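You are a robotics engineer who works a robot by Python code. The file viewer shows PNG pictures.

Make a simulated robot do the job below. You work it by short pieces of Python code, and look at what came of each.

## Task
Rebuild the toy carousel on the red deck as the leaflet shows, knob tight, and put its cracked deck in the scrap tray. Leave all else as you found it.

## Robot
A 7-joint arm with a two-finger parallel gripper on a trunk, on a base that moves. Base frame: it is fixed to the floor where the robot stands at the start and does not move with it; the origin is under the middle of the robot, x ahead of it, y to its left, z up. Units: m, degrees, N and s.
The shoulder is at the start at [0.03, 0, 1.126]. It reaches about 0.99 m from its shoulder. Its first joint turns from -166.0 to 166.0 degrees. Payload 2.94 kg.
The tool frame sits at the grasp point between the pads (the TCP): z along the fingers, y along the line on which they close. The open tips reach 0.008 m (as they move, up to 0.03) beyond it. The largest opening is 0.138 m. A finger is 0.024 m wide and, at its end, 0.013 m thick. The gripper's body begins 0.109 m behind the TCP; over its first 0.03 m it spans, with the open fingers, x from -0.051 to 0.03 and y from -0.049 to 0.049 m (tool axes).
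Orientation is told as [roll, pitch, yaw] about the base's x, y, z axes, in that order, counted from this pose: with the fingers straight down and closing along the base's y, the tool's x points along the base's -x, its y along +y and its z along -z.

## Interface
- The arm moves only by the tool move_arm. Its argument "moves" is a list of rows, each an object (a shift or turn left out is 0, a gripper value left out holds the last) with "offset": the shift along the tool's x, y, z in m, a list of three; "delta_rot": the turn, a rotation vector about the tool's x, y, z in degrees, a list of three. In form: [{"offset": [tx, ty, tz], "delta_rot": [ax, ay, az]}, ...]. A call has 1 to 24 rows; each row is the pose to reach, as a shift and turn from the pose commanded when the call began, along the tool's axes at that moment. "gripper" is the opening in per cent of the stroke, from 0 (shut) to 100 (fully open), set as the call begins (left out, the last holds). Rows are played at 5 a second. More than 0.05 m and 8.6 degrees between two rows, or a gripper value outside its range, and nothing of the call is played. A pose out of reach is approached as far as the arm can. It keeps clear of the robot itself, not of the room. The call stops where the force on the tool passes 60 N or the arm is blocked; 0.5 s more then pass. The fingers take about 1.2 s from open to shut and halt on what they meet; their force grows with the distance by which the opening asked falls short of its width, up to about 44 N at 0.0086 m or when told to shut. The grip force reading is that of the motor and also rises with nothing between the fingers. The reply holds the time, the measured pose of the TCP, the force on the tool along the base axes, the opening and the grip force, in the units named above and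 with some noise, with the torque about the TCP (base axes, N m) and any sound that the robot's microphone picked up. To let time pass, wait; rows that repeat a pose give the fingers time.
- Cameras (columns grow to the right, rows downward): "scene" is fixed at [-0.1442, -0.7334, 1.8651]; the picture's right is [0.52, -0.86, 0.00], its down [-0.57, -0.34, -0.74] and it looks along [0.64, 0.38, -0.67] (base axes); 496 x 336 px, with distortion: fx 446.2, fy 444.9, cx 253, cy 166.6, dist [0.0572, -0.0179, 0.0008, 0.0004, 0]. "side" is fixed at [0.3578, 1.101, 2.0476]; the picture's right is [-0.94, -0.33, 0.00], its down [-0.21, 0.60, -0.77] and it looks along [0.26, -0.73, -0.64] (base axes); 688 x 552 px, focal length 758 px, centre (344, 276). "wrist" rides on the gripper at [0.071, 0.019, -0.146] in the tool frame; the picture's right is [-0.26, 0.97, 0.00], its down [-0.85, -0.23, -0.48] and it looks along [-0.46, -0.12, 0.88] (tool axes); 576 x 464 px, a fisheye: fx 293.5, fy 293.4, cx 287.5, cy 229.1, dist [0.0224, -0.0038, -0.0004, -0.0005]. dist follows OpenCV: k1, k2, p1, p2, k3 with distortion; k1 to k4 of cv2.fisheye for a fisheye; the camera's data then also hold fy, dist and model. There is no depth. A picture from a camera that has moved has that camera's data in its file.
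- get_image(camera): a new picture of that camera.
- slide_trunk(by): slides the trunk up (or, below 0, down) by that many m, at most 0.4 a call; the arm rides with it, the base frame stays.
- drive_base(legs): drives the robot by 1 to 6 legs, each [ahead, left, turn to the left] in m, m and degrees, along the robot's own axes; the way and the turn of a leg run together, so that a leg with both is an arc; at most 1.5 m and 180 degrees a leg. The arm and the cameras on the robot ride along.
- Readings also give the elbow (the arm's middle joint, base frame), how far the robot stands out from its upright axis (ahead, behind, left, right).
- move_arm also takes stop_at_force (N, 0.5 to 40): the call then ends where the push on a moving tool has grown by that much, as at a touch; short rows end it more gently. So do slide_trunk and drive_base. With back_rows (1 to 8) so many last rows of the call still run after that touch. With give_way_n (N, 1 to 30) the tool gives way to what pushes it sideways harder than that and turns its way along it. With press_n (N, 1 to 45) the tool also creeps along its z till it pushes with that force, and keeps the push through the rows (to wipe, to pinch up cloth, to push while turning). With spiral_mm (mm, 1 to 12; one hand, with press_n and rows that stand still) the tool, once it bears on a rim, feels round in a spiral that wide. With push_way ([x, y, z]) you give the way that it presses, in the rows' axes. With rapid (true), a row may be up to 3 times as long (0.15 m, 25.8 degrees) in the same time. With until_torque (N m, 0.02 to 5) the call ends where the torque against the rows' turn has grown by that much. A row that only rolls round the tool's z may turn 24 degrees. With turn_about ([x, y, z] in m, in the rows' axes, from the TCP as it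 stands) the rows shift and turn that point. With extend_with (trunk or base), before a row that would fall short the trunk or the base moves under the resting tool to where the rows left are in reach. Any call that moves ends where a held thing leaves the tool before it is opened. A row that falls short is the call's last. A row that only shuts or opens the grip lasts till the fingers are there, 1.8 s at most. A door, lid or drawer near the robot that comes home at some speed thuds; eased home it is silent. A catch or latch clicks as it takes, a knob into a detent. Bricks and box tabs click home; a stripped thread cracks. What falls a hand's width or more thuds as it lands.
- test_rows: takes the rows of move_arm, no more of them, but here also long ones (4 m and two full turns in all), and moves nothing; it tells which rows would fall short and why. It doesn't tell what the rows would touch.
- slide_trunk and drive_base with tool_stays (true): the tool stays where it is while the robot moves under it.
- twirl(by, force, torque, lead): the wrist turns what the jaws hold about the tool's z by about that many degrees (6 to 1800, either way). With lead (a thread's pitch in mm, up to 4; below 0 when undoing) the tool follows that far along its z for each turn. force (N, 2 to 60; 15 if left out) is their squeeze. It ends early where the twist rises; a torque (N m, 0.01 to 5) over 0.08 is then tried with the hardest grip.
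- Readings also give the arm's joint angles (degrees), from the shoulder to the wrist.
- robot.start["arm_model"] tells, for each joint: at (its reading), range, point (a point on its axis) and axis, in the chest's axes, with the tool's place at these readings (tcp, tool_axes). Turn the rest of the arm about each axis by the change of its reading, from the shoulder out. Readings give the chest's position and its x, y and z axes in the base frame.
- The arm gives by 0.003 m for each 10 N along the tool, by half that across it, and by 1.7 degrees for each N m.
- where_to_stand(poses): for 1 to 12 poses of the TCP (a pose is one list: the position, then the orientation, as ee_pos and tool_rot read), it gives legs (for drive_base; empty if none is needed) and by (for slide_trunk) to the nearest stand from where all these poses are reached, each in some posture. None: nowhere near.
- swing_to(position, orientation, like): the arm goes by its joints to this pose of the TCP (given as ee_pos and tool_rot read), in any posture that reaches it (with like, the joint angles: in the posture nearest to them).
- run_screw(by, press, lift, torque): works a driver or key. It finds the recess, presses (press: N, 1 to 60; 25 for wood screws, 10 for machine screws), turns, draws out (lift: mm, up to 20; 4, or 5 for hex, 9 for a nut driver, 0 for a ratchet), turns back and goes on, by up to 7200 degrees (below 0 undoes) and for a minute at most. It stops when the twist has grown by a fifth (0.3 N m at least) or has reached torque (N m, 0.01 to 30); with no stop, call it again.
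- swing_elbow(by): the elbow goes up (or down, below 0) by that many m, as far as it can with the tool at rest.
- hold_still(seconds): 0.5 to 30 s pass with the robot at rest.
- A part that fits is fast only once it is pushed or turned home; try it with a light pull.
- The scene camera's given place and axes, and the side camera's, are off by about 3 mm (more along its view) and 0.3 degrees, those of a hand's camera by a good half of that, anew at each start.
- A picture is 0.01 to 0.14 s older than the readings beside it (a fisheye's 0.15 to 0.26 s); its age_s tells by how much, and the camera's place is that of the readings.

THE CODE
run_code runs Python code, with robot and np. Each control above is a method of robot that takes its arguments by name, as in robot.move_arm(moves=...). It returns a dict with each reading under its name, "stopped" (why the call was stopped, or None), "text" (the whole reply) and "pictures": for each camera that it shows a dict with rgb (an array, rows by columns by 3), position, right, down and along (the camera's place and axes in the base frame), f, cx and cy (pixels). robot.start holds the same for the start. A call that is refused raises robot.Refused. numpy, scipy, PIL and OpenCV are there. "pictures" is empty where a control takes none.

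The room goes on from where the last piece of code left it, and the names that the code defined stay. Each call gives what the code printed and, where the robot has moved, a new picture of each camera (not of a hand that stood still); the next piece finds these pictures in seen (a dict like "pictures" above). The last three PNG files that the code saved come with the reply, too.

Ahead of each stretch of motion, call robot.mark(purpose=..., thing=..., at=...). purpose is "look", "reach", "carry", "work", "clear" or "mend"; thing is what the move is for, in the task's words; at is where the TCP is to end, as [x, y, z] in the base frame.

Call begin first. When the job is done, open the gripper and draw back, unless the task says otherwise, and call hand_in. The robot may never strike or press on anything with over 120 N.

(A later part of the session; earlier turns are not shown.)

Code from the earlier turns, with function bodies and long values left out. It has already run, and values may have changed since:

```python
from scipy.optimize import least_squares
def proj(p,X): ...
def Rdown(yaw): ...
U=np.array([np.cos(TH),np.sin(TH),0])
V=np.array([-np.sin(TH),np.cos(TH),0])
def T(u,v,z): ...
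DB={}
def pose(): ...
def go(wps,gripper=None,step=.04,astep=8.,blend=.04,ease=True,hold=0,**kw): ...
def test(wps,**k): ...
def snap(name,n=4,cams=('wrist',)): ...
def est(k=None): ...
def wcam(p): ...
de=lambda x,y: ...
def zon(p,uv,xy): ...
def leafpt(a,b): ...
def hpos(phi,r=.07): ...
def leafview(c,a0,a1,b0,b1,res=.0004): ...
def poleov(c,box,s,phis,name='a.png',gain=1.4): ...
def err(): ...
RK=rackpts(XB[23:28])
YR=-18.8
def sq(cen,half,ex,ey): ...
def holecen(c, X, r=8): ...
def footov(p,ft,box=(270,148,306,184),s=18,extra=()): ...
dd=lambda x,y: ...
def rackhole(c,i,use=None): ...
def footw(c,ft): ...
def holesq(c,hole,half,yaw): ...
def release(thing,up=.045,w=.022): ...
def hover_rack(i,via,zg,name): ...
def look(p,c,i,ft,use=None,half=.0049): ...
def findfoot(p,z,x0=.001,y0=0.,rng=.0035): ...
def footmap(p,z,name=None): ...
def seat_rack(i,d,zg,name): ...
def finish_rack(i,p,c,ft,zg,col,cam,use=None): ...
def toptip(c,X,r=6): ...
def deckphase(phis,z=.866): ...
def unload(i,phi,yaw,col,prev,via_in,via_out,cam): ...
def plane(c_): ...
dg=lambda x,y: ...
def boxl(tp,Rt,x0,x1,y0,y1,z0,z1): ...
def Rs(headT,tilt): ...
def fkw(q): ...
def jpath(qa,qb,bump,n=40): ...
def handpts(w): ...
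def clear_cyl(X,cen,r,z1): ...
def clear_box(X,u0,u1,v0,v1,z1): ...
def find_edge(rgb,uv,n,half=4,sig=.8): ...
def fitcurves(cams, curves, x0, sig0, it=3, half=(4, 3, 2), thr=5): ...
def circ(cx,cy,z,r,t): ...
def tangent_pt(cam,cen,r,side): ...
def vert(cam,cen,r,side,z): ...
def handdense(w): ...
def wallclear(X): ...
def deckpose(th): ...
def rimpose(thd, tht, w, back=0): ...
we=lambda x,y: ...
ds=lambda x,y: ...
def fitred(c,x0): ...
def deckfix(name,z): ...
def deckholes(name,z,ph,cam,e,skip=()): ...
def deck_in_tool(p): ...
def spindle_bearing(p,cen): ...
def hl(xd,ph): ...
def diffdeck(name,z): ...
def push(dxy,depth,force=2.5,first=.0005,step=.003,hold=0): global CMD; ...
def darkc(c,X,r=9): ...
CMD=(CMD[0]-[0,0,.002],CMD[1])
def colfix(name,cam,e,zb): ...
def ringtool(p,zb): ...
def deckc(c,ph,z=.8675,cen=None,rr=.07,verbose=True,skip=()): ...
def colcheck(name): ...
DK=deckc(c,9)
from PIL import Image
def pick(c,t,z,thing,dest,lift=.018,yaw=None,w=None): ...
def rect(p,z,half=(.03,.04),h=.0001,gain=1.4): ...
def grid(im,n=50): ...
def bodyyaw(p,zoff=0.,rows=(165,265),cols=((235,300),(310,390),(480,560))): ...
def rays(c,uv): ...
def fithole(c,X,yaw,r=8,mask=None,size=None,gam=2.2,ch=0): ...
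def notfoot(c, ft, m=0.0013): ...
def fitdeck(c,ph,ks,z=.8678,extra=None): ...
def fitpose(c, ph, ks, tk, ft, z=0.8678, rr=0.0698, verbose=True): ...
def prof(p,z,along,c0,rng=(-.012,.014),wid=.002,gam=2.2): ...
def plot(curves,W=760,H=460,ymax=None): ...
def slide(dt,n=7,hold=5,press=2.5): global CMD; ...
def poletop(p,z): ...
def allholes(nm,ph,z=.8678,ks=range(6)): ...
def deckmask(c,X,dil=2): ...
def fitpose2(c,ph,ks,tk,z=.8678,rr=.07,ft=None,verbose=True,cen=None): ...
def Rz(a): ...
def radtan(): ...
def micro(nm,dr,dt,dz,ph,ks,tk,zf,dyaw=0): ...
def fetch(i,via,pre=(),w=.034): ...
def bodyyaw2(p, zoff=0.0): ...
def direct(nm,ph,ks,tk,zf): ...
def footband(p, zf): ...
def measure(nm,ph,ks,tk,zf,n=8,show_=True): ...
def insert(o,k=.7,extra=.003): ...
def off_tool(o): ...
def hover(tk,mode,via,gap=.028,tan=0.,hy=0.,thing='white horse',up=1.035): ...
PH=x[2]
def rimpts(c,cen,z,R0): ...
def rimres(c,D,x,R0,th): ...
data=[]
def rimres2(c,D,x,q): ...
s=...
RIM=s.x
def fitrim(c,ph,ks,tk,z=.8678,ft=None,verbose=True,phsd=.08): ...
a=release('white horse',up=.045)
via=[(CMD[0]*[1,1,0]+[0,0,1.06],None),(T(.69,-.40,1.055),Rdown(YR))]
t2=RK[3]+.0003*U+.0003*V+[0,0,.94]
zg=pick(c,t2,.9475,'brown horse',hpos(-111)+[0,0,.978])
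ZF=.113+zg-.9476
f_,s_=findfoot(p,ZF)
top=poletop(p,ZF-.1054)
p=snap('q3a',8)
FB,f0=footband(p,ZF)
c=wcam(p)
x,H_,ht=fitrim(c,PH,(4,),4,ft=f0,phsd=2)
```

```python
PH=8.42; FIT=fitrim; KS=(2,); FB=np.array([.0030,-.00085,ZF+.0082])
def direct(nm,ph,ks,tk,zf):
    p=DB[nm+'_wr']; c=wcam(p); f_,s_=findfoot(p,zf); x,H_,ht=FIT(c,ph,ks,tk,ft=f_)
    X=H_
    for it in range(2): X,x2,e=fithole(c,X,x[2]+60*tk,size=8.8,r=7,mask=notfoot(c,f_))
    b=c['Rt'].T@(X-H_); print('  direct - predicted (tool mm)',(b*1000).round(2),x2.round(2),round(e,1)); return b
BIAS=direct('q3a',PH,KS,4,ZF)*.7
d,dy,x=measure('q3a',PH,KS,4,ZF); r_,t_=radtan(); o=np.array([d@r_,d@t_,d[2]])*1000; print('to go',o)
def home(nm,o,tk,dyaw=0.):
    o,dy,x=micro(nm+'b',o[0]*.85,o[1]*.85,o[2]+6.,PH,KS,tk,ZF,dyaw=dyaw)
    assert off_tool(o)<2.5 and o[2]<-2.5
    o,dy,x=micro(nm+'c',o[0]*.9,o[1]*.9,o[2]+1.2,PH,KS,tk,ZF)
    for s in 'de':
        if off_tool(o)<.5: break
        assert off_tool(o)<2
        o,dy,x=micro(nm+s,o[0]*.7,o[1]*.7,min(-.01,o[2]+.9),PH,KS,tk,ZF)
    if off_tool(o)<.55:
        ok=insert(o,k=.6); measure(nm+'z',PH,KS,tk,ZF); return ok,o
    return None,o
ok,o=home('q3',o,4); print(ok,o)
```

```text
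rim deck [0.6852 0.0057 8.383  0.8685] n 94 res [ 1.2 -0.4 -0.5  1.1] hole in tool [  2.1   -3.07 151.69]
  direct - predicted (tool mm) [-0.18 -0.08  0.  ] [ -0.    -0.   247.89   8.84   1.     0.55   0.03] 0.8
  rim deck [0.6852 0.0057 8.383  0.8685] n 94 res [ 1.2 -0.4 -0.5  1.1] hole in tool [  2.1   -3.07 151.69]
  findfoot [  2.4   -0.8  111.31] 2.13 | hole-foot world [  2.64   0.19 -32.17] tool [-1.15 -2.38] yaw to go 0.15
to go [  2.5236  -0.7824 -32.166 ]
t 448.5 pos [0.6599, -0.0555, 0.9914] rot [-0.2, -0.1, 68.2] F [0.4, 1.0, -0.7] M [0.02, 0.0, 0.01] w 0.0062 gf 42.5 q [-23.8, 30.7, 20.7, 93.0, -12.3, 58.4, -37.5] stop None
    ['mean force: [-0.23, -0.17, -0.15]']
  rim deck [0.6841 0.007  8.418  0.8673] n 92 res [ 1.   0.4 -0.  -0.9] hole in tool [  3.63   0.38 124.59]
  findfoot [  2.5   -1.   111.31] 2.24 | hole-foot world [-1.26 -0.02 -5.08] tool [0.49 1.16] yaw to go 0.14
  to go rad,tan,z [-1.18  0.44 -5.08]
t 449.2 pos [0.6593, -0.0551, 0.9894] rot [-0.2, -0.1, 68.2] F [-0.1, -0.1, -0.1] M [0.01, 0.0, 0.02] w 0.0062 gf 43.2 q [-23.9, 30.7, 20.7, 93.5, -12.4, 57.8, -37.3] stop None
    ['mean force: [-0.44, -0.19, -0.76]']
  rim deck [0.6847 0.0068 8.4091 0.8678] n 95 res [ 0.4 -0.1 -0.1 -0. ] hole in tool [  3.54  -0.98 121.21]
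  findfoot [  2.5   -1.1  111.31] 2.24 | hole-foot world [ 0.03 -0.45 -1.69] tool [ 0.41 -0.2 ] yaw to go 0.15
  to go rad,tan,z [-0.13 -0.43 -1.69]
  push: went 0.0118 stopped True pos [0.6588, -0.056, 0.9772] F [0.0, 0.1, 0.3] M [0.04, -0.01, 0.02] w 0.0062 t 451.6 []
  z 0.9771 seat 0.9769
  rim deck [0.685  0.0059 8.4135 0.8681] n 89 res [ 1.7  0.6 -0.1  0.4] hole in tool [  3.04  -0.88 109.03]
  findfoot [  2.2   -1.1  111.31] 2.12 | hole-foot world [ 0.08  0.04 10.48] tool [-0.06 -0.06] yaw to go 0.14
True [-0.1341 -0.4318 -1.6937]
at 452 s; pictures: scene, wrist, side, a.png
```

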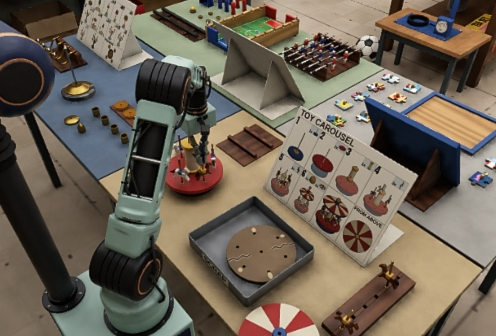

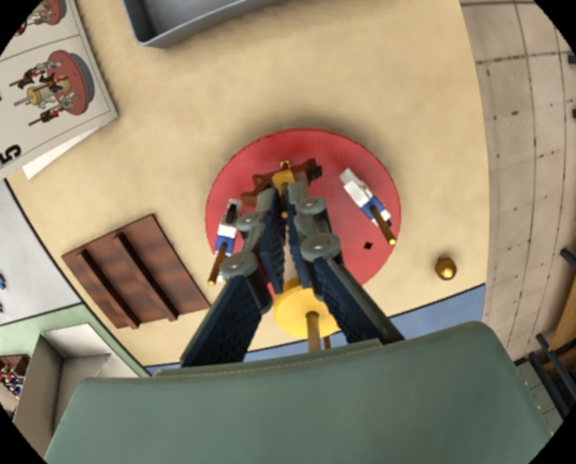

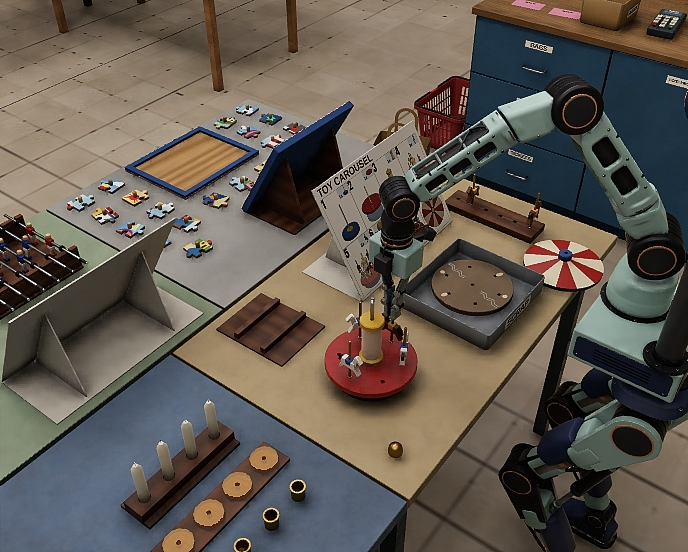

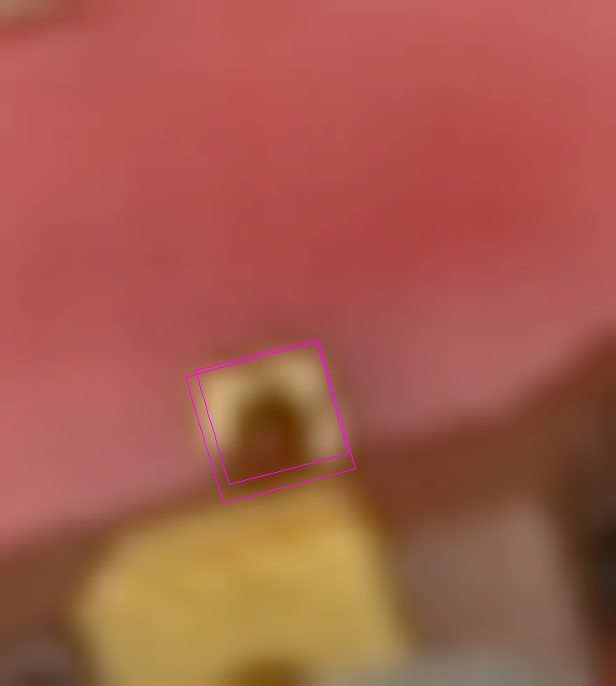

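```python
a=release('brown horse',up=.045)
via=[(CMD[0]*[1,1,0]+[0,0,1.06],None),(T(.612,-.41,1.055),Rdown(YR))]
test([(a,None)]+via+[(RK[5]+[0,0,1.02],Rdown(YR)),(RK[5]+[0,0,.947],Rdown(YR))])
go([(a,None)],step=.025,ease=False)
c,t=fetch(5,via,w=.046)
```

```text
every row is in reach
t 452.9 pos [0.6584, -0.0559, 1.023] rot [-0.3, -0.2, 68.2] F [-0.3, 0.3, 0.2] M [0.01, 0.01, -0.05] w 0.022 gf 0.1 q [-23.4, 28.1, 21.4, 91.6, -11.3, 62.1, -38.1] stop None
t 457.3 pos [0.4376, -0.6274, 0.9795] rot [0.1, 0.0, -18.9] F [0.7, -0.2, 1.0] M [0.0, -0.01, 0.01] w 0.046 gf 0.2 q [27.1, 23.0, -13.3, 106.1, 6.8, 51.7, -42.4] stop None
  err mm [-0.8  1.6 -1.8] rot [ 0.09 -0.03 -0.1 ]
top - hole uv mm [ -0.8 -16.5] tool - hole [-1.8  1.3]
at 457 s; pictures: scene, wrist, side, b.png
```

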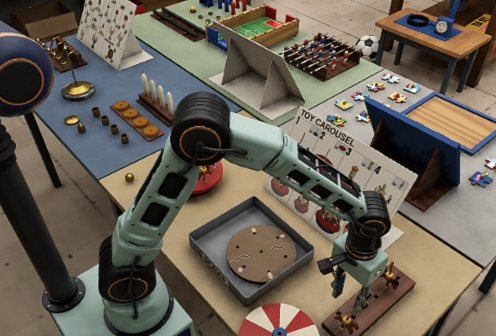

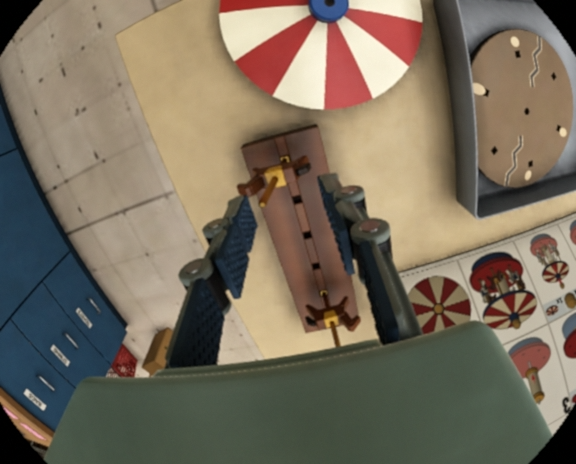

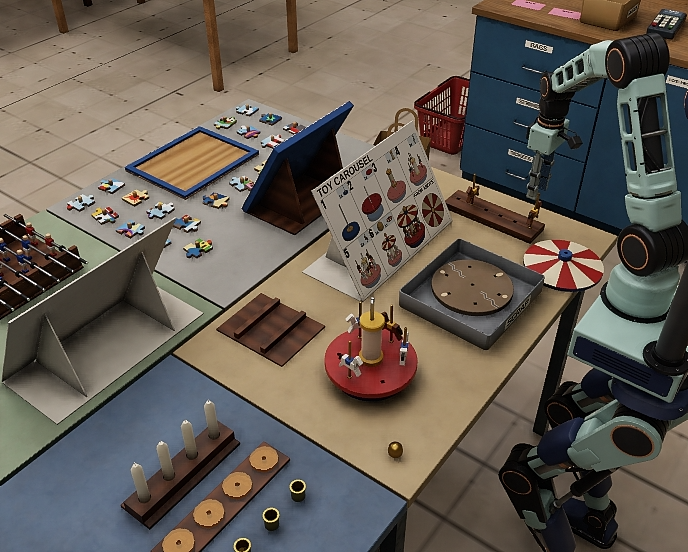

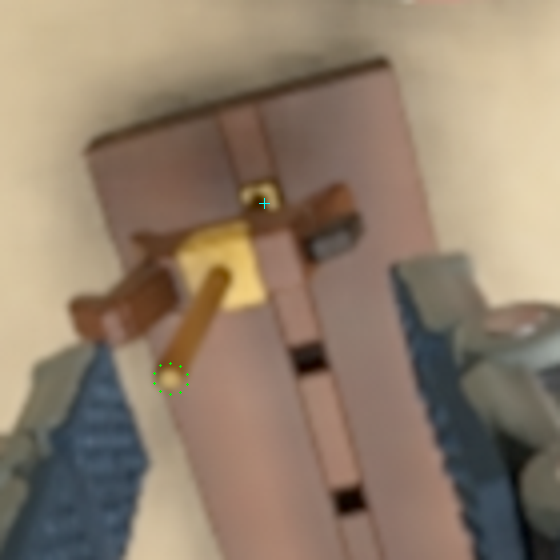

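```python
t2=RK[5]-.0012*U-.0005*V+[0,0,.94]
zg=pick(c,t2,.9478,'brown horse',hpos(128.4)+[0,0,.978]); ZG=zg; ZF=.113+zg-.9476
p=snap('p5c',6); c=wcam(p)
f_,s_=findfoot(p,ZF); top=poletop(p,ZF-.1054); print(zg,f_,s_,top,bodyyaw(p))
assert s_>1.7 and np.linalg.norm((f_-top)[:2])<.003
hover(2,'out',[(T(.595,-.38,1.055),Rdown(-21)),(T(.518,.15,1.055),Rdown(-42)),(T(.535,.28,1.055),Rdown(-51))],up=1.04,thing='brown horse',gap=.032)
p=snap('q5a',8); FB,f0=footband(p,ZF); print(bodyyaw2(p,ZF-.1113),poletop(p,ZF-.1054))
c=wcam(p); x,H_,ht=fitrim(c,PH,(2,0),2,ft=f0,phsd=2); x,H_,ht=fitrim(c,PH,(2,),2,ft=f0,phsd=2)
Image.fromarray(grid(rect(p,.065))).save('b.png')
Image.fromarray(footov(p,f0,box=(266,135,310,184),s=14,extra=holesq(c,H_,.0044,x[2]+120))).save('a.png')
```

```text
t 458.5 pos [0.4375, -0.63, 0.9466] rot [0.1, 0.1, -18.9] F [0.2, 0.1, 0.5] M [-0.02, 0.0, 0.02] w 0.046 gf 0.0 q [27.8, 26.4, -12.6, 107.4, 7.9, 47.1, -43.3] stop None
  err mm [-0.5  1.4 -1.1] rot [ 0.13  0.06 -0.1 ]
t 459.5 pos [0.4375, -0.6299, 0.9464] rot [0.1, 0.0, -18.9] F [0.0, -0.2, 0.0] M [0.0, 0.02, 0.03] w 0.0061 gf 42.2 q [27.8, 26.4, -12.6, 107.5, 7.9, 47.0, -43.3] stop None
    ['mean force: [-0.01, -0.13, 0.16]']
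t 460.7 pos [0.4374, -0.6318, 0.9644] rot [0.1, 0.0, -18.9] F [0.0, -0.4, 0.1] M [-0.04, 0.02, -0.04] w 0.0061 gf 42.5 q [27.8, 24.7, -13.0, 106.4, 7.4, 49.6, -43.1] stop None
0.9463687704035016 [-0.0006 -0.0007  0.1118] 2.12 [-0.0008 -0.0012  0.0064] -0.0
every row is in reach
t 463.3 pos [0.4797, -0.3691, 1.0522] rot [-0.2, -0.3, -27.8] F [0.2, 0.1, -0.4] M [-0.04, 0.01, 0.0] w 0.0061 gf 42.4 q [4.4, -3.1, 0.0, 125.8, -0.2, 57.1, 5.7] stop stopped in row 11: the arm was blocked (arm near the robot's body); the commanded pose is now the measured one
    ['stops so far: 1', "stopped in row 11: the arm was blocked (arm near the robot's body); the commanded pose is now the measured one"]
Traceback (most recent call last):
  File "code143", line 7, in <module>
    hover(2,'out',[(T(.595,-.38,1.055),Rdown(-21)),(T(.518,.15,1.055),Rdown(-42)),(T(.535,.28,1.055),Rdown(-51))],up=1.04,thing='brown horse',gap=.032)
    ~~~~~^^^^^^^^^^^^^^^^^^^^^^^^^^^^^^^^^^^^^^^^^^^^^^^^^^^^^^^^^^^^^^^^^^^^^^^^^^^^^^^^^^^^^^^^^^^^^^^^^^^^^^^^^^^^^^^^^^^^^^^^^^^^^^^^^^^^^^^^^^^^^^
  File "code132", line 9, in hover
    test(wps); go(wps,blend=.03,hold=1); err()
                                         ~~~^^
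  File "code33", line 5, in err
    a,b=est(); e=((a+b)/2-CMD[0])*1000; print('  err mm',e.round(1),'rot',np.degrees(Rot.from_matrix(pose()[1]@CMD[1].T).as_rotvec()).round(2))
                          ~~~^^^
TypeError: 'NoneType' object is not subscriptable
at 463 s; pictures: scene, wrist, side
```

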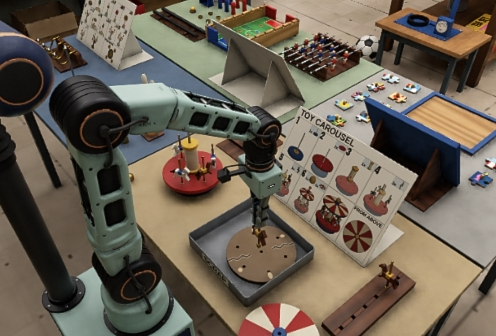

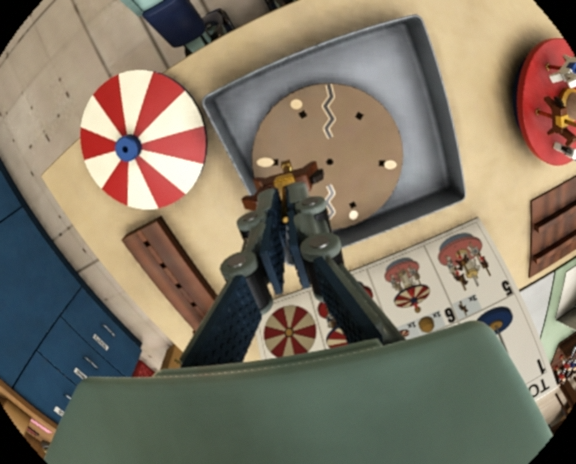

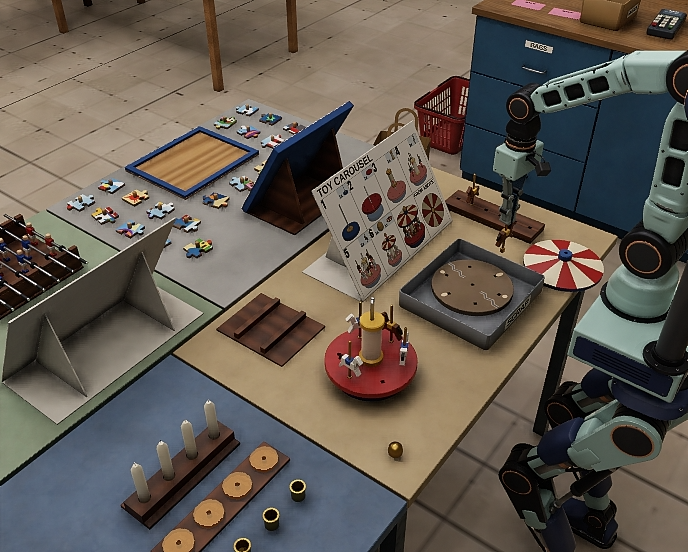

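```python
e=est(); CMD=((e[0]+e[1])/2,pose()[1])
def hover2(tk,mode,via,gap=.032,hy=0.,thing='brown horse'):
    hole=circ(DK[0],DK[1],.8678,.07,PH+60*tk); yaw=(PH+60*tk+(180 if mode=='out' else 0)+hy+180)%360-180
    Rh=Rdown(yaw); tgt=hole-Rh@np.array([f_[0]+.0005,f_[1],0]); tgt[2]=.8678+ZF+.0082+gap
    robot.mark(purpose='carry',thing=thing,at=[tgt[0],tgt[1],ZG+.031])
    wps=via+[(tgt*[1,1,0]+[0,0,via[-1][0][2]],Rh),(tgt,Rh)]
    test(wps); go(wps,blend=.03,hold=1); err()
hover2(2,'out',[(T(.615,-.15,1.055),Rdown(-30)),(T(.585,.02,1.055),Rdown(-37)),(T(.518,.17,1.055),Rdown(-44)),(T(.535,.28,1.055),Rdown(-51))])
p=snap('q5a',8); FB,f0=footband(p,ZF); print(bodyyaw2(p,ZF-.1113),poletop(p,ZF-.1054))
c=wcam(p); x,H_,ht=fitrim(c,PH,(2,0),2,ft=f0,phsd=2); x,H_,ht=fitrim(c,PH,(2,),2,ft=f0,phsd=2)
Image.fromarray(grid(rect(p,.065))).save('b.png')
Image.fromarray(footov(p,f0,box=(266,135,310,184),s=14,extra=holesq(c,H_,.0044,x[2]+120))).save('a.png')
```

```text
every row is in reach
t 467.4 pos [0.6368, 0.0602, 1.0219] rot [-0.1, 0.0, -51.3] F [0.4, -0.2, -0.3] M [0.0, -0.01, -0.01] w 0.0061 gf 43.4 q [-38.4, 33.8, 19.0, 82.1, -11.6, 66.1, 92.8] stop None
    ['stops so far: 1']
  err mm [-3.9 -2.   2.4] rot [-0.06  0.08  0.28]
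  findfoot [ -0.6   -0.4  111.77] 2.2 band y [-5.4   3.49] -> y -0.76 top edge 1.16 -> x -0.34
[(3.56, 10.3), (-0.01, 1.2)] [-0.0007 -0.0012  0.0064]
  rim deck [0.6838 0.0061 8.2294 0.8671] n 96 res [-0.7 -0.8  0.6  0.8 -0.1 -1.2] hole in tool [ -0.97   3.04 155.29]
  rim deck [0.6838 0.0061 8.1622 0.8671] n 96 res [-0.2 -0.7 -0.1 -1.1] hole in tool [ -0.98   3.11 155.23]
at 467 s; pictures: scene, wrist, side, b.png, a.png
```

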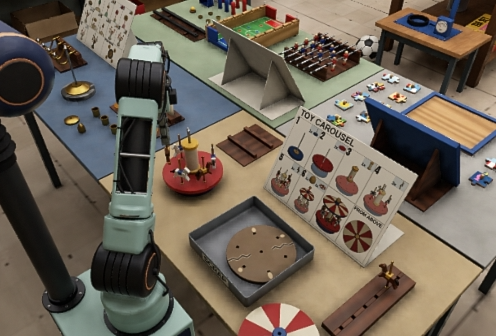

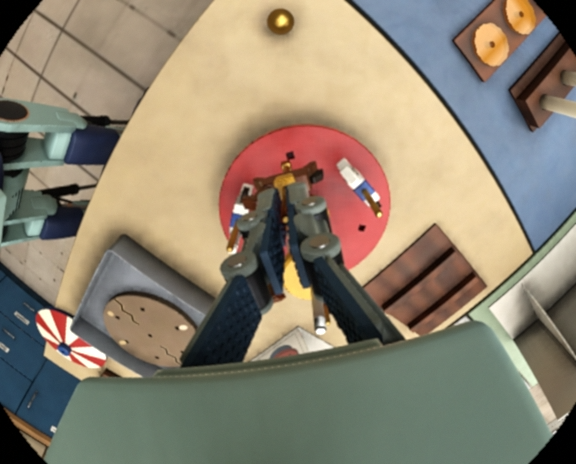

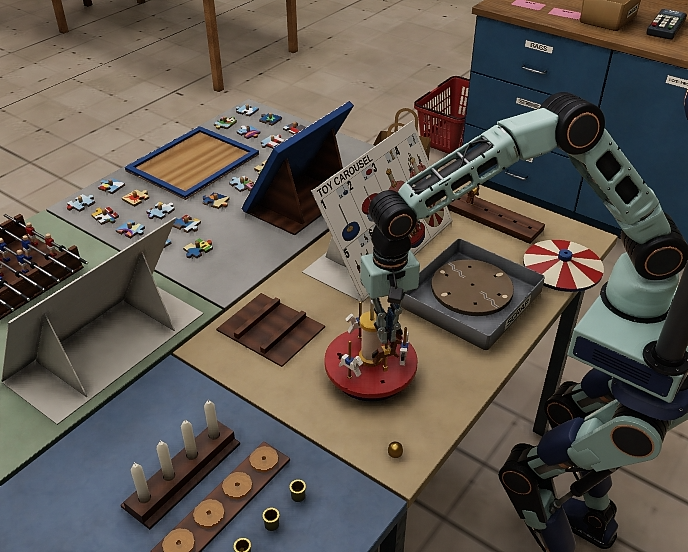

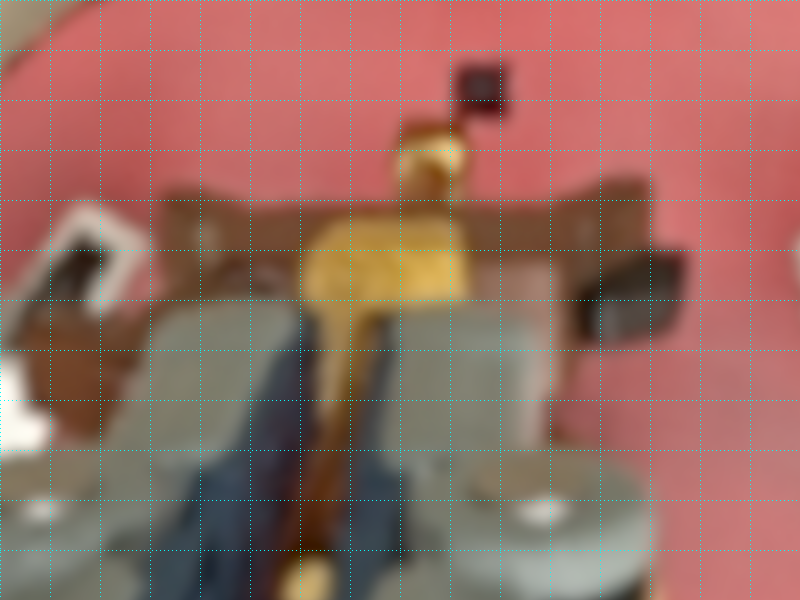

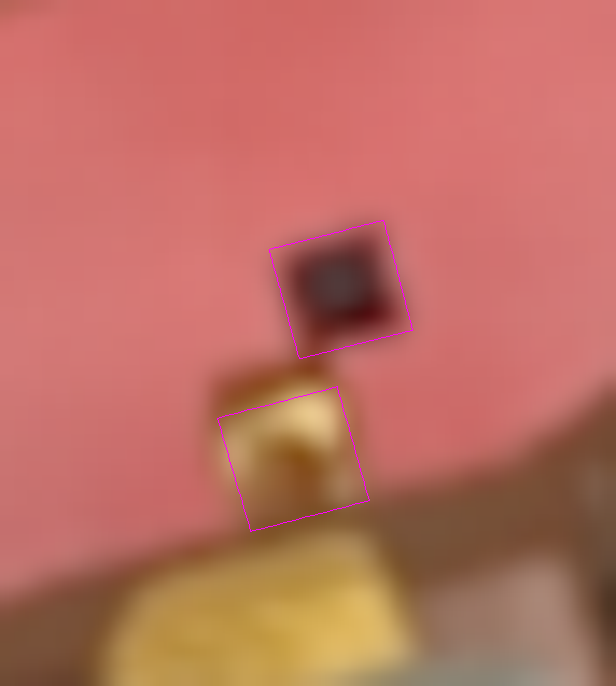

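```python
PH=8.25; KS=(0,); FB=np.array([-.00005,-.00075,ZF+.0082])
BIAS=direct('q5a',PH,KS,2,ZF)*.7
d,dy,x=measure('q5a',PH,KS,2,ZF); r_,t_=radtan(); o=np.array([d@r_,d@t_,d[2]])*1000; print('to go',o)
ok,o=home('q5',o,2,dyaw=dy); print(ok,o)
```

```text
rim deck [0.6838 0.0062 8.2613 0.8671] n 96 res [ 0.6  0.5  0.1 -1.1] hole in tool [ -0.92   2.98 155.24]
  direct - predicted (tool mm) [-0.18  0.12  0.  ] [ -0.    -0.   130.31   8.78   1.07   0.57   0.02] 1.2
  rim deck [0.6838 0.0062 8.2613 0.8671] n 96 res [ 0.6  0.5  0.1 -1.1] hole in tool [ -0.92   2.98 155.24]
  findfoot [ -0.6   -0.4  111.77] 2.2 | hole-foot world [  3.59   1.54 -35.28] tool [-1.05  3.77] yaw to go -0.51
to go [  3.8516  -0.6812 -35.2761]
t 469.4 pos [0.6451, 0.063, 0.9914] rot [-0.2, -0.1, -51.7] F [0.5, 0.7, 0.6] M [0.0, -0.03, -0.03] w 0.0061 gf 42.5 q [-38.9, 36.6, 18.2, 82.6, -12.2, 62.9, 93.4] stop None
    ['mean force: [-0.04, 0.29, -0.31]', 'stops so far: 1']
  rim deck [0.6851 0.0065 8.3016 0.8676] n 86 res [ 0.3  1.3  0.6 -0.4] hole in tool [  1.57  -3.27 123.84]
  findfoot [ -0.5   -0.3  111.77] 2.19 | hole-foot world [-2.84 -0.35 -3.87] tool [ 1.49 -2.44] yaw to go -0.06
  to go rad,tan,z [-2.57  1.26 -3.87]
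t 470.1 pos [0.6413, 0.063, 0.9881] rot [-0.3, -0.1, -51.7] F [0.6, 1.2, 0.1] M [0.03, -0.01, 0.0] w 0.0061 gf 42.8 q [-39.1, 36.5, 18.1, 83.3, -12.2, 62.3, 93.7] stop None
    ['mean force: [-0.3, -0.06, -0.05]', 'stops so far: 1']
  rim deck [0.6844 0.0063 8.3142 0.8671] n 86 res [ 0.3  1.6  0.8 -1.2] hole in tool [ -0.77  -1.25 120.77]
  findfoot [ -0.5   -0.3  111.77] 2.24 | hole-foot world [ 0.2  -0.93 -0.8 ] tool [-0.85 -0.42] yaw to go -0.01
  to go rad,tan,z [-0.34 -0.88 -0.8 ]
t 470.9 pos [0.6399, 0.0619, 0.9878] rot [-0.3, -0.1, -51.7] F [0.2, 0.0, 0.0] M [0.0, -0.01, 0.0] w 0.0061 gf 42.6 q [-39.0, 36.3, 18.2, 83.8, -12.2, 62.1, 93.7] stop None
    ['mean force: [0.01, 0.26, -0.39]', 'stops so far: 1']
  rim deck [0.6836 0.0067 8.2826 0.8677] n 88 res [ 0.2  0.9  0.4 -0.2] hole in tool [ -0.06   0.63 120.44]
  findfoot [ -0.5   -0.4  111.77] 2.24 | hole-foot world [ 1.23  0.8  -0.48] tool [-0.13  1.46] yaw to go -0.02
  to go rad,tan,z [ 1.47 -0.01 -0.48]
t 471.6 pos [0.6412, 0.0641, 0.988] rot [-0.3, -0.1, -51.7] F [0.2, 1.0, -0.4] M [-0.03, 0.01, -0.02] w 0.0061 gf 43.1 q [-39.1, 36.6, 18.1, 83.3, -12.2, 62.3, 93.6] stop None
    ['mean force: [0.33, 0.12, -0.28]', 'stops so far: 1']
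  rim deck [0.6839 0.0067 8.3108 0.8676] n 86 res [-0.5  1.2  0.8 -0.4] hole in tool [ -0.23  -1.24 120.66]
  findfoot [ -0.5   -0.4  111.77] 2.24 | hole-foot world [-0.13 -0.5  -0.69] tool [-0.31 -0.41] yaw to go -0.05
  to go rad,tan,z [-0.38 -0.35 -0.69]
  push: went 0.011 stopped True pos [0.6413, 0.0616, 0.9773] F [0.6, -0.9, 0.6] M [0.02, 0.02, 0.0] w 0.0061 t 473.8 []
  z 0.9769 seat 0.9774
  rim deck [0.684  0.0062 8.3136 0.868 ] n 81 res [-0.1  1.4  0.8  0.3] hole in tool [  0.41  -0.94 108.81]
  findfoot [ -1.3   -0.9  111.77] 2.07 | hole-foot world [-0.27  0.25 11.16] tool [ 0.36 -0.06] yaw to go 0.01
True [-0.3781 -0.3479 -0.6869]
at 474 s; pictures: scene, wrist, side, a.png
```

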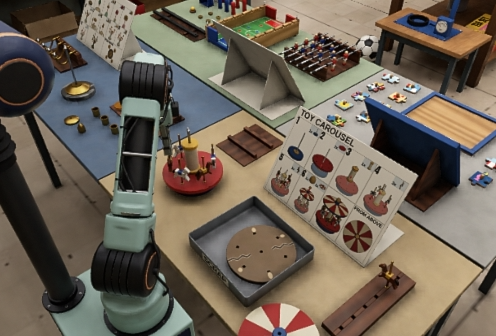

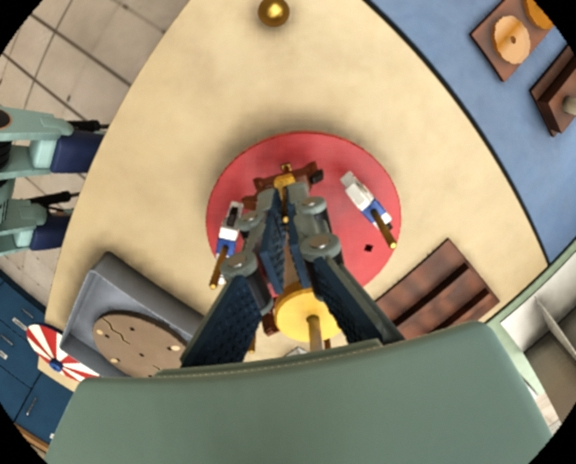

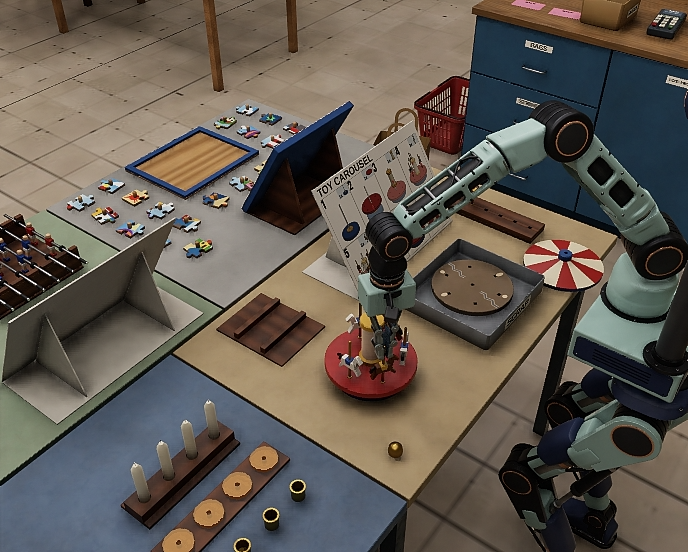

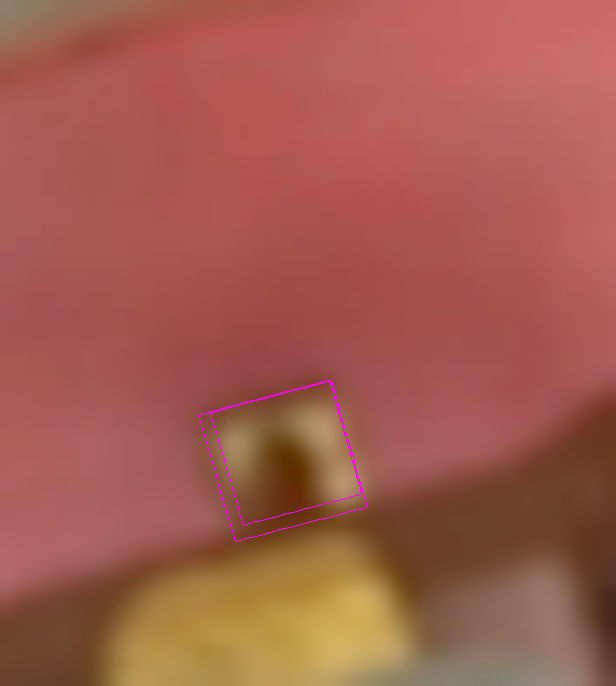

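```python
PH=8.3
a=release('brown horse',up=.045)
via=[(CMD[0]*[1,1,0]+[0,0,1.09],None),(T(.70,-.18,1.085),Rdown(-30)),(T(.765,-.41,1.06),Rdown(YR))]
test([(a,None)]+via+[(RK[1]+[0,0,1.02],Rdown(YR)),(RK[1]+[0,0,.947],Rdown(YR))])
go([(a,None)],step=.025,ease=False)
c,t=fetch(1,via,w=.036)
hole=circ(DK[0],DK[1],.8678,.07,PH)
VIA=[(T(.76,-.38,1.06),Rdown(-16)),(T(.728,.08,1.078),Rdown(4)),(T(.743,.195,1.078),Rdown(8.3))]
test([(RK[1]+[0,0,1.04],Rdown(YR))]+VIA+[(hole*[1,1,0]+[0,0,1.078],None),(hole*[1,1,0]+[0,0,.975],None)])
```

```text
every row is in reach
t 475.2 pos [0.6422, 0.0618, 1.024] rot [-0.2, -0.1, -51.7] F [0.6, -0.6, 0.0] M [-0.01, 0.01, -0.03] w 0.022 gf 0.1 q [-39.0, 34.3, 18.2, 81.0, -11.2, 66.6, 92.7] stop None
    ['stops so far: 1']
t 480.3 pos [0.6083, -0.6863, 0.9825] rot [0.2, 0.1, -18.5] F [0.1, -0.7, -0.6] M [0.01, 0.03, 0.01] w 0.0362 gf 0.0 q [29.6, 45.6, 3.2, 66.1, -2.3, 68.5, -25.6] stop None
    ['stops so far: 1']
  err mm [-0.2  1.   0.8] rot [0.22 0.03 0.3 ]
top - hole uv mm [-0.2  7.4] tool - hole [-1.1  0.8]
every row is in reach
at 480 s; pictures: scene, wrist, side, b.png
```

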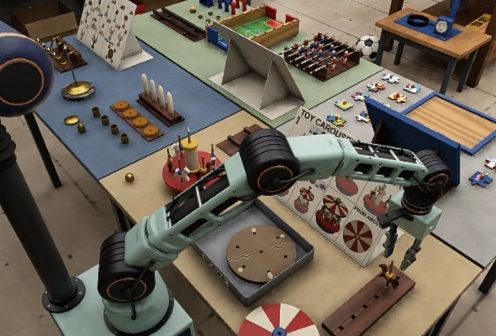

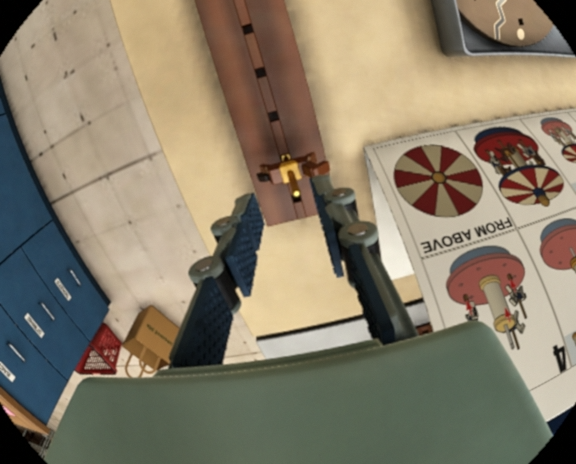

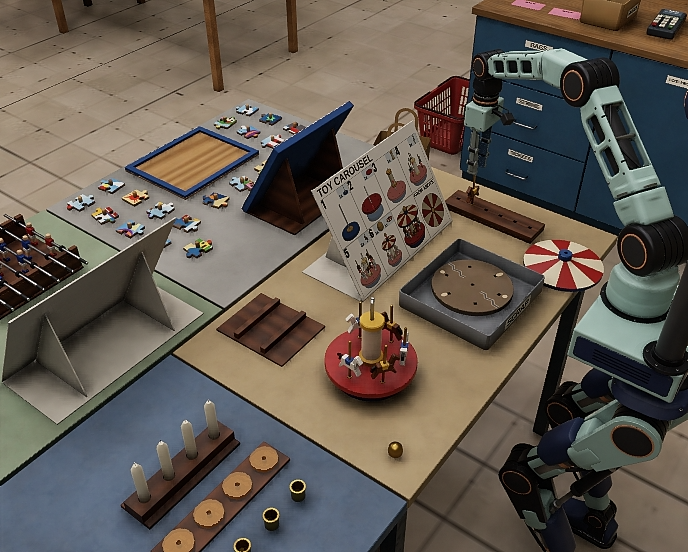

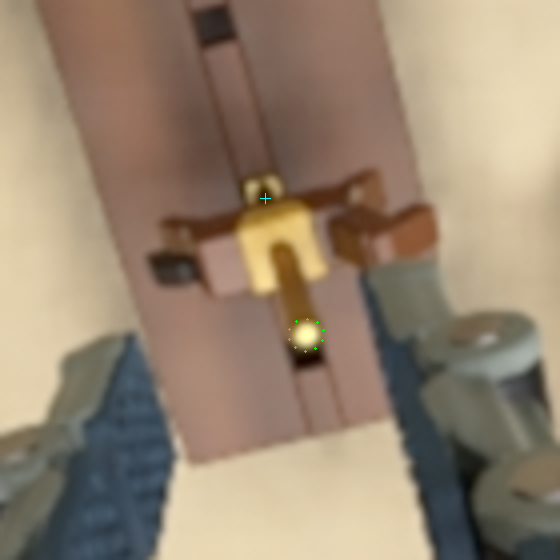

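```python
t2=RK[1]-.0006*U+.0008*V+[0,0,.94]
zg=pick(c,t2,.947,'brown horse',hpos(8.3)+[0,0,.978]); ZG=zg; ZF=.113+zg-.9476
p=snap('p1c',6); c=wcam(p)
f_,s_=findfoot(p,ZF); top=poletop(p,ZF-.1054); print(zg,f_,s_,top,bodyyaw(p))
assert s_>1.7 and np.linalg.norm((f_-top)[:2])<.003
hover2(0,'in',[(CMD[0]*[1,1,0]+[0,0,1.04],None)]+VIA)
p=snap('q1a',8); FB,f0=footband(p,ZF); print(bodyyaw2(p,ZF-.1113),poletop(p,ZF-.1054))
c=wcam(p); x,H_,ht=fitrim(c,PH,(0,),0,ft=f0,phsd=2)
Image.fromarray(grid(rect(p,.065))).save('b.png')
Image.fromarray(footov(p,f0,box=(266,135,310,184),s=14,extra=holesq(c,H_,.0044,x[2]))).save('a.png')
```

```text
t 481.6 pos [0.609, -0.6881, 0.9463] rot [0.1, 0.1, -18.5] F [-0.9, 0.0, 0.1] M [0.01, 0.02, -0.01] w 0.0362 gf 0.0 q [29.6, 48.3, 3.0, 67.5, -2.4, 64.4, -25.7] stop None
    ['stops so far: 1']
  err mm [ 0.1 -1.1 -1. ] rot [0.13 0.06 0.3 ]
t 482.5 pos [0.609, -0.6879, 0.9462] rot [0.2, 0.1, -18.5] F [-0.2, -0.7, 0.1] M [-0.01, 0.0, 0.01] w 0.0062 gf 42.8 q [29.7, 48.2, 3.1, 67.5, -2.4, 64.4, -25.7] stop None
    ['mean force: [0.07, 0.31, 0.28]', 'stops so far: 1']
t 483.7 pos [0.6106, -0.6896, 0.9644] rot [0.1, 0.1, -18.5] F [0.3, 0.0, 0.2] M [0.04, 0.01, 0.0] w 0.0062 gf 43.0 q [29.6, 47.3, 3.0, 66.2, -2.3, 66.7, -25.8] stop None
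    ['stops so far: 1']
0.9464692822836955 [ 0.0003 -0.0005  0.1119] 2.2 [ 0.0002 -0.0011  0.0065] 2.0
every row is in reach
t 488.9 pos [0.7555, 0.0155, 1.0181] rot [0.1, -0.1, 8.3] F [-0.1, 0.0, -0.3] M [-0.01, 0.0, -0.01] w 0.0062 gf 42.7 q [-33.0, 48.4, 18.4, 57.0, -13.9, 76.4, 22.7] stop None
    ['stops so far: 1']
  err mm [ 0.8 -1.9 -1.6] rot [ 0.11 -0.08  0.  ]
  findfoot [  0.1   -1.   111.87] 2.21 band y [-5.24  3.72] -> y -0.56 top edge 1.84 -> x 0.34
[(0.26, 15.7), (1.1, 0.7)] [ 0.0001 -0.0011  0.0065]
  rim deck [0.6851 0.0064 8.3292 0.8673] n 67 res [ 0.   0.2  0.  -0.9] hole in tool [  1.58  -0.29 150.59]
at 489 s; pictures: scene, wrist, side, b.png, a.png
```

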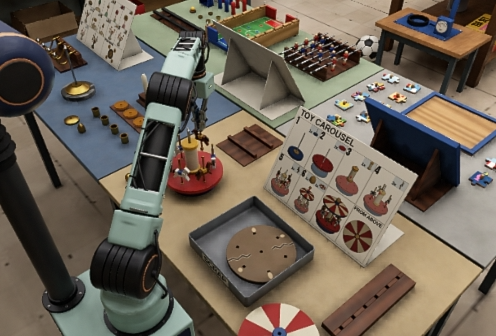

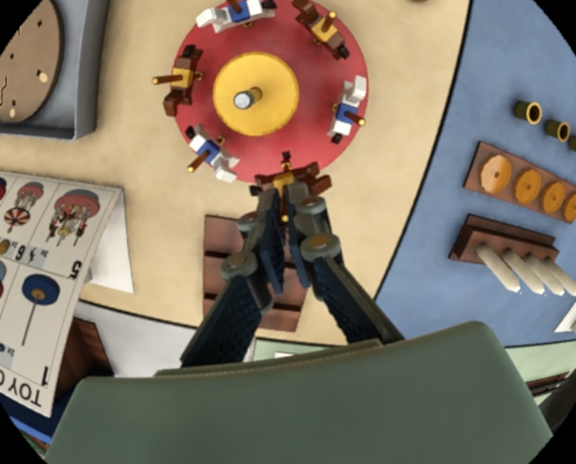

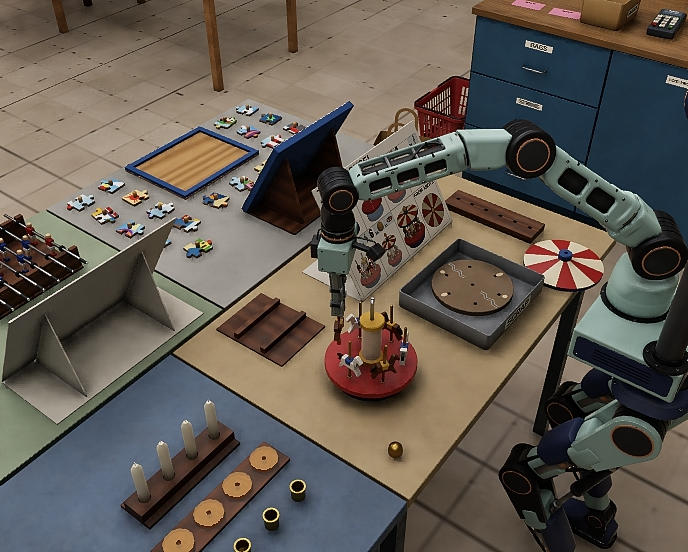

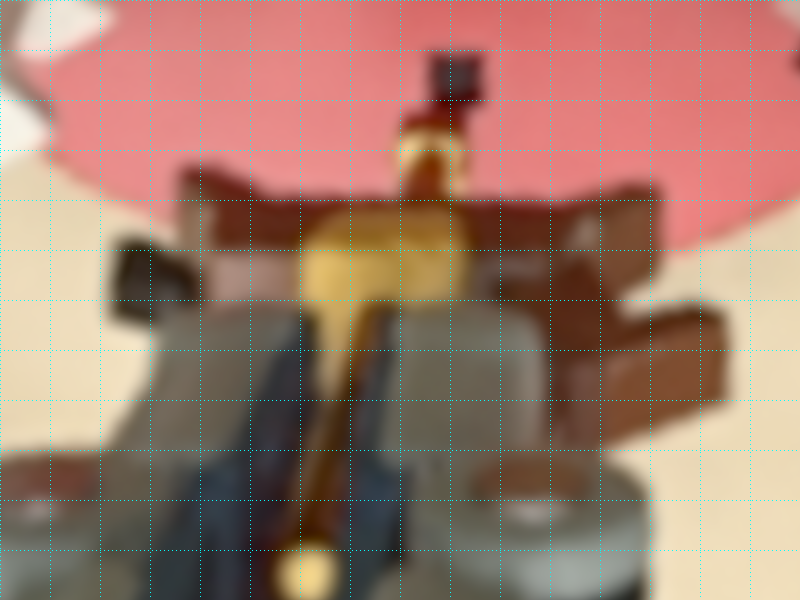

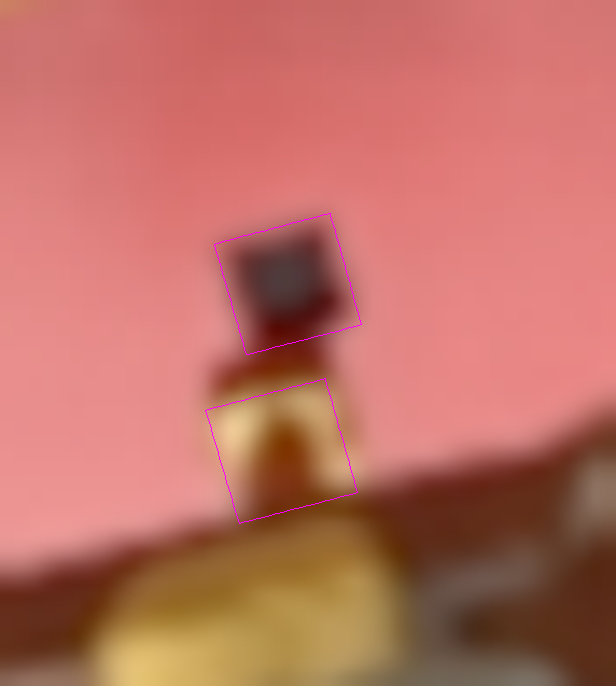

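```python
PH=8.33; KS=(); FB=np.array([.00065,-.00065,ZF+.0082])
BIAS=direct('q1a',PH,KS,0,ZF)*.7
d,dy,x=measure('q1a',PH,KS,0,ZF); r_,t_=radtan(); o=np.array([d@r_,d@t_,d[2]])*1000; print('to go',o)
def home(nm,o,tk,dyaw=0.):
    o,dy,x=micro(nm+'b',o[0]*.8,o[1]*.8,o[2]+6.,PH,KS,tk,ZF,dyaw=dyaw)
    assert off_tool(o)<3 and o[2]<-2.5
    o,dy,x=micro(nm+'c',o[0]*.8,o[1]*.8,o[2]+1.3,PH,KS,tk,ZF)
    for s in 'de':
        if off_tool(o)<.55: break
        assert off_tool(o)<2
        o,dy,x=micro(nm+s,o[0]*.6,o[1]*.6,min(-.01,o[2]+.9),PH,KS,tk,ZF)
    if off_tool(o)<.6:
        ok=insert(o,k=.6); measure(nm+'z',PH,KS,tk,ZF); return ok,o
    return None,o
ok,o=home('q1',o,0,dyaw=dy+1.1); print(ok,o)
```

```text
rim deck [0.6851 0.0064 8.33   0.8673] n 67 res [ 0.  -0.9] hole in tool [  1.56  -0.29 150.58]
  direct - predicted (tool mm) [ 0.04  0.   -0.  ] [0.   0.   9.05 8.73 1.   0.67 0.02] 1.2
  rim deck [0.6851 0.0064 8.33   0.8673] n 67 res [ 0.  -0.9] hole in tool [  1.56  -0.29 150.58]
  findfoot [  0.1   -1.   111.87] 2.21 | hole-foot world [ -0.94   0.29 -30.51] tool [0.88 0.43] yaw to go -0.05
to go [ -0.7336   0.652  -30.5106]
t 490.7 pos [0.752, 0.0166, 0.9948] rot [0.1, 0.0, 9.4] F [0.3, -0.6, 0.3] M [0.03, 0.0, -0.02] w 0.0062 gf 42.6 q [-33.0, 49.1, 18.3, 59.6, -14.3, 73.2, 22.3] stop None
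    ['mean force: [-0.29, 0.24, -0.48]', 'stops so far: 1']
  rim deck [0.6846 0.0057 8.33   0.8672] n 54 res [ 0.  -0.9] hole in tool [ -0.43  -1.57 127.16]
  findfoot [  0.2   -0.9  111.87] 2.16 | hole-foot world [ 1.19 -0.71 -7.09] tool [-1.06 -0.9 ] yaw to go -1.21
  to go rad,tan,z [ 0.8  -1.14 -7.09]
t 491.6 pos [0.754, 0.0178, 0.9895] rot [0.1, 0.0, 9.4] F [0.0, -0.3, 0.1] M [-0.01, 0.0, 0.0] w 0.0062 gf 42.6 q [-33.0, 49.6, 18.2, 59.7, -14.3, 72.6, 22.3] stop None
    ['mean force: [0.43, 0.17, -0.64]', 'stops so far: 1']
  rim deck [0.6851 0.006  8.33   0.8682] n 56 res [0.  0.7] hole in tool [  0.3   -1.53 121.05]
  findfoot [  0.2   -0.9  111.87] 2.22 | hole-foot world [ 0.46 -0.81 -0.99] tool [-0.32 -0.87] yaw to go -1.16
  to go rad,tan,z [ 0.09 -0.93 -0.99]
t 492.6 pos [0.7541, 0.0154, 0.9887] rot [0.1, 0.0, 9.4] F [-1.0, -0.2, 0.8] M [-0.03, 0.0, 0.03] w 0.0062 gf 43.0 q [-32.9, 49.6, 18.2, 59.7, -14.3, 72.7, 22.2] stop None
    ['mean force: [0.55, 0.36, -0.15]', 'stops so far: 1']
  rim deck [0.6848 0.004  8.33   0.8679] n 55 res [0.  0.1] hole in tool [  0.49  -1.51 121.26]
  findfoot [  0.3   -0.8  111.87] 2.22 | hole-foot world [ 0.27 -0.83 -1.19] tool [-0.13 -0.86] yaw to go -1.09
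  to go rad,tan,z [-0.1  -0.86 -1.19]
t 493.2 pos [0.7555, 0.0166, 0.99] rot [0.1, 0.0, 9.4] F [0.5, 0.2, -0.3] M [0.01, 0.01, 0.02] w 0.0062 gf 42.6 q [-32.9, 49.6, 18.2, 59.6, -14.3, 72.8, 22.1] stop None
    ['mean force: [0.12, 0.16, 0.55]', 'stops so far: 1']
  rim deck [0.6852 0.007  8.33   0.8678] n 55 res [ 0. -0.] hole in tool [  0.95  -0.53 122.22]
  findfoot [  0.2   -0.9  111.87] 2.18 | hole-foot world [-0.34  0.08 -2.15] tool [0.32 0.13] yaw to go -1.16
  to go rad,tan,z [-0.28  0.21 -2.15]
  push: went 0.0127 stopped True pos [0.7539, 0.0168, 0.9774] F [0.3, -0.3, 0.1] M [0.04, 0.01, -0.01] w 0.0062 t 495.6 []
  z 0.9769 seat 0.9775
  rim deck [0.6851 0.0067 8.33   0.8682] n 49 res [0.  0.7] hole in tool [ -0.3   -0.21 108.44]
  findfoot [ -1.6   -1.2  111.87] 2.06 | hole-foot world [ 0.82  0.54 11.63] tool [-0.9  0.4] yaw to go -1.14
True [-0.2803  0.2092 -2.149 ]
at 496 s; pictures: scene, wrist, side, a.png
```

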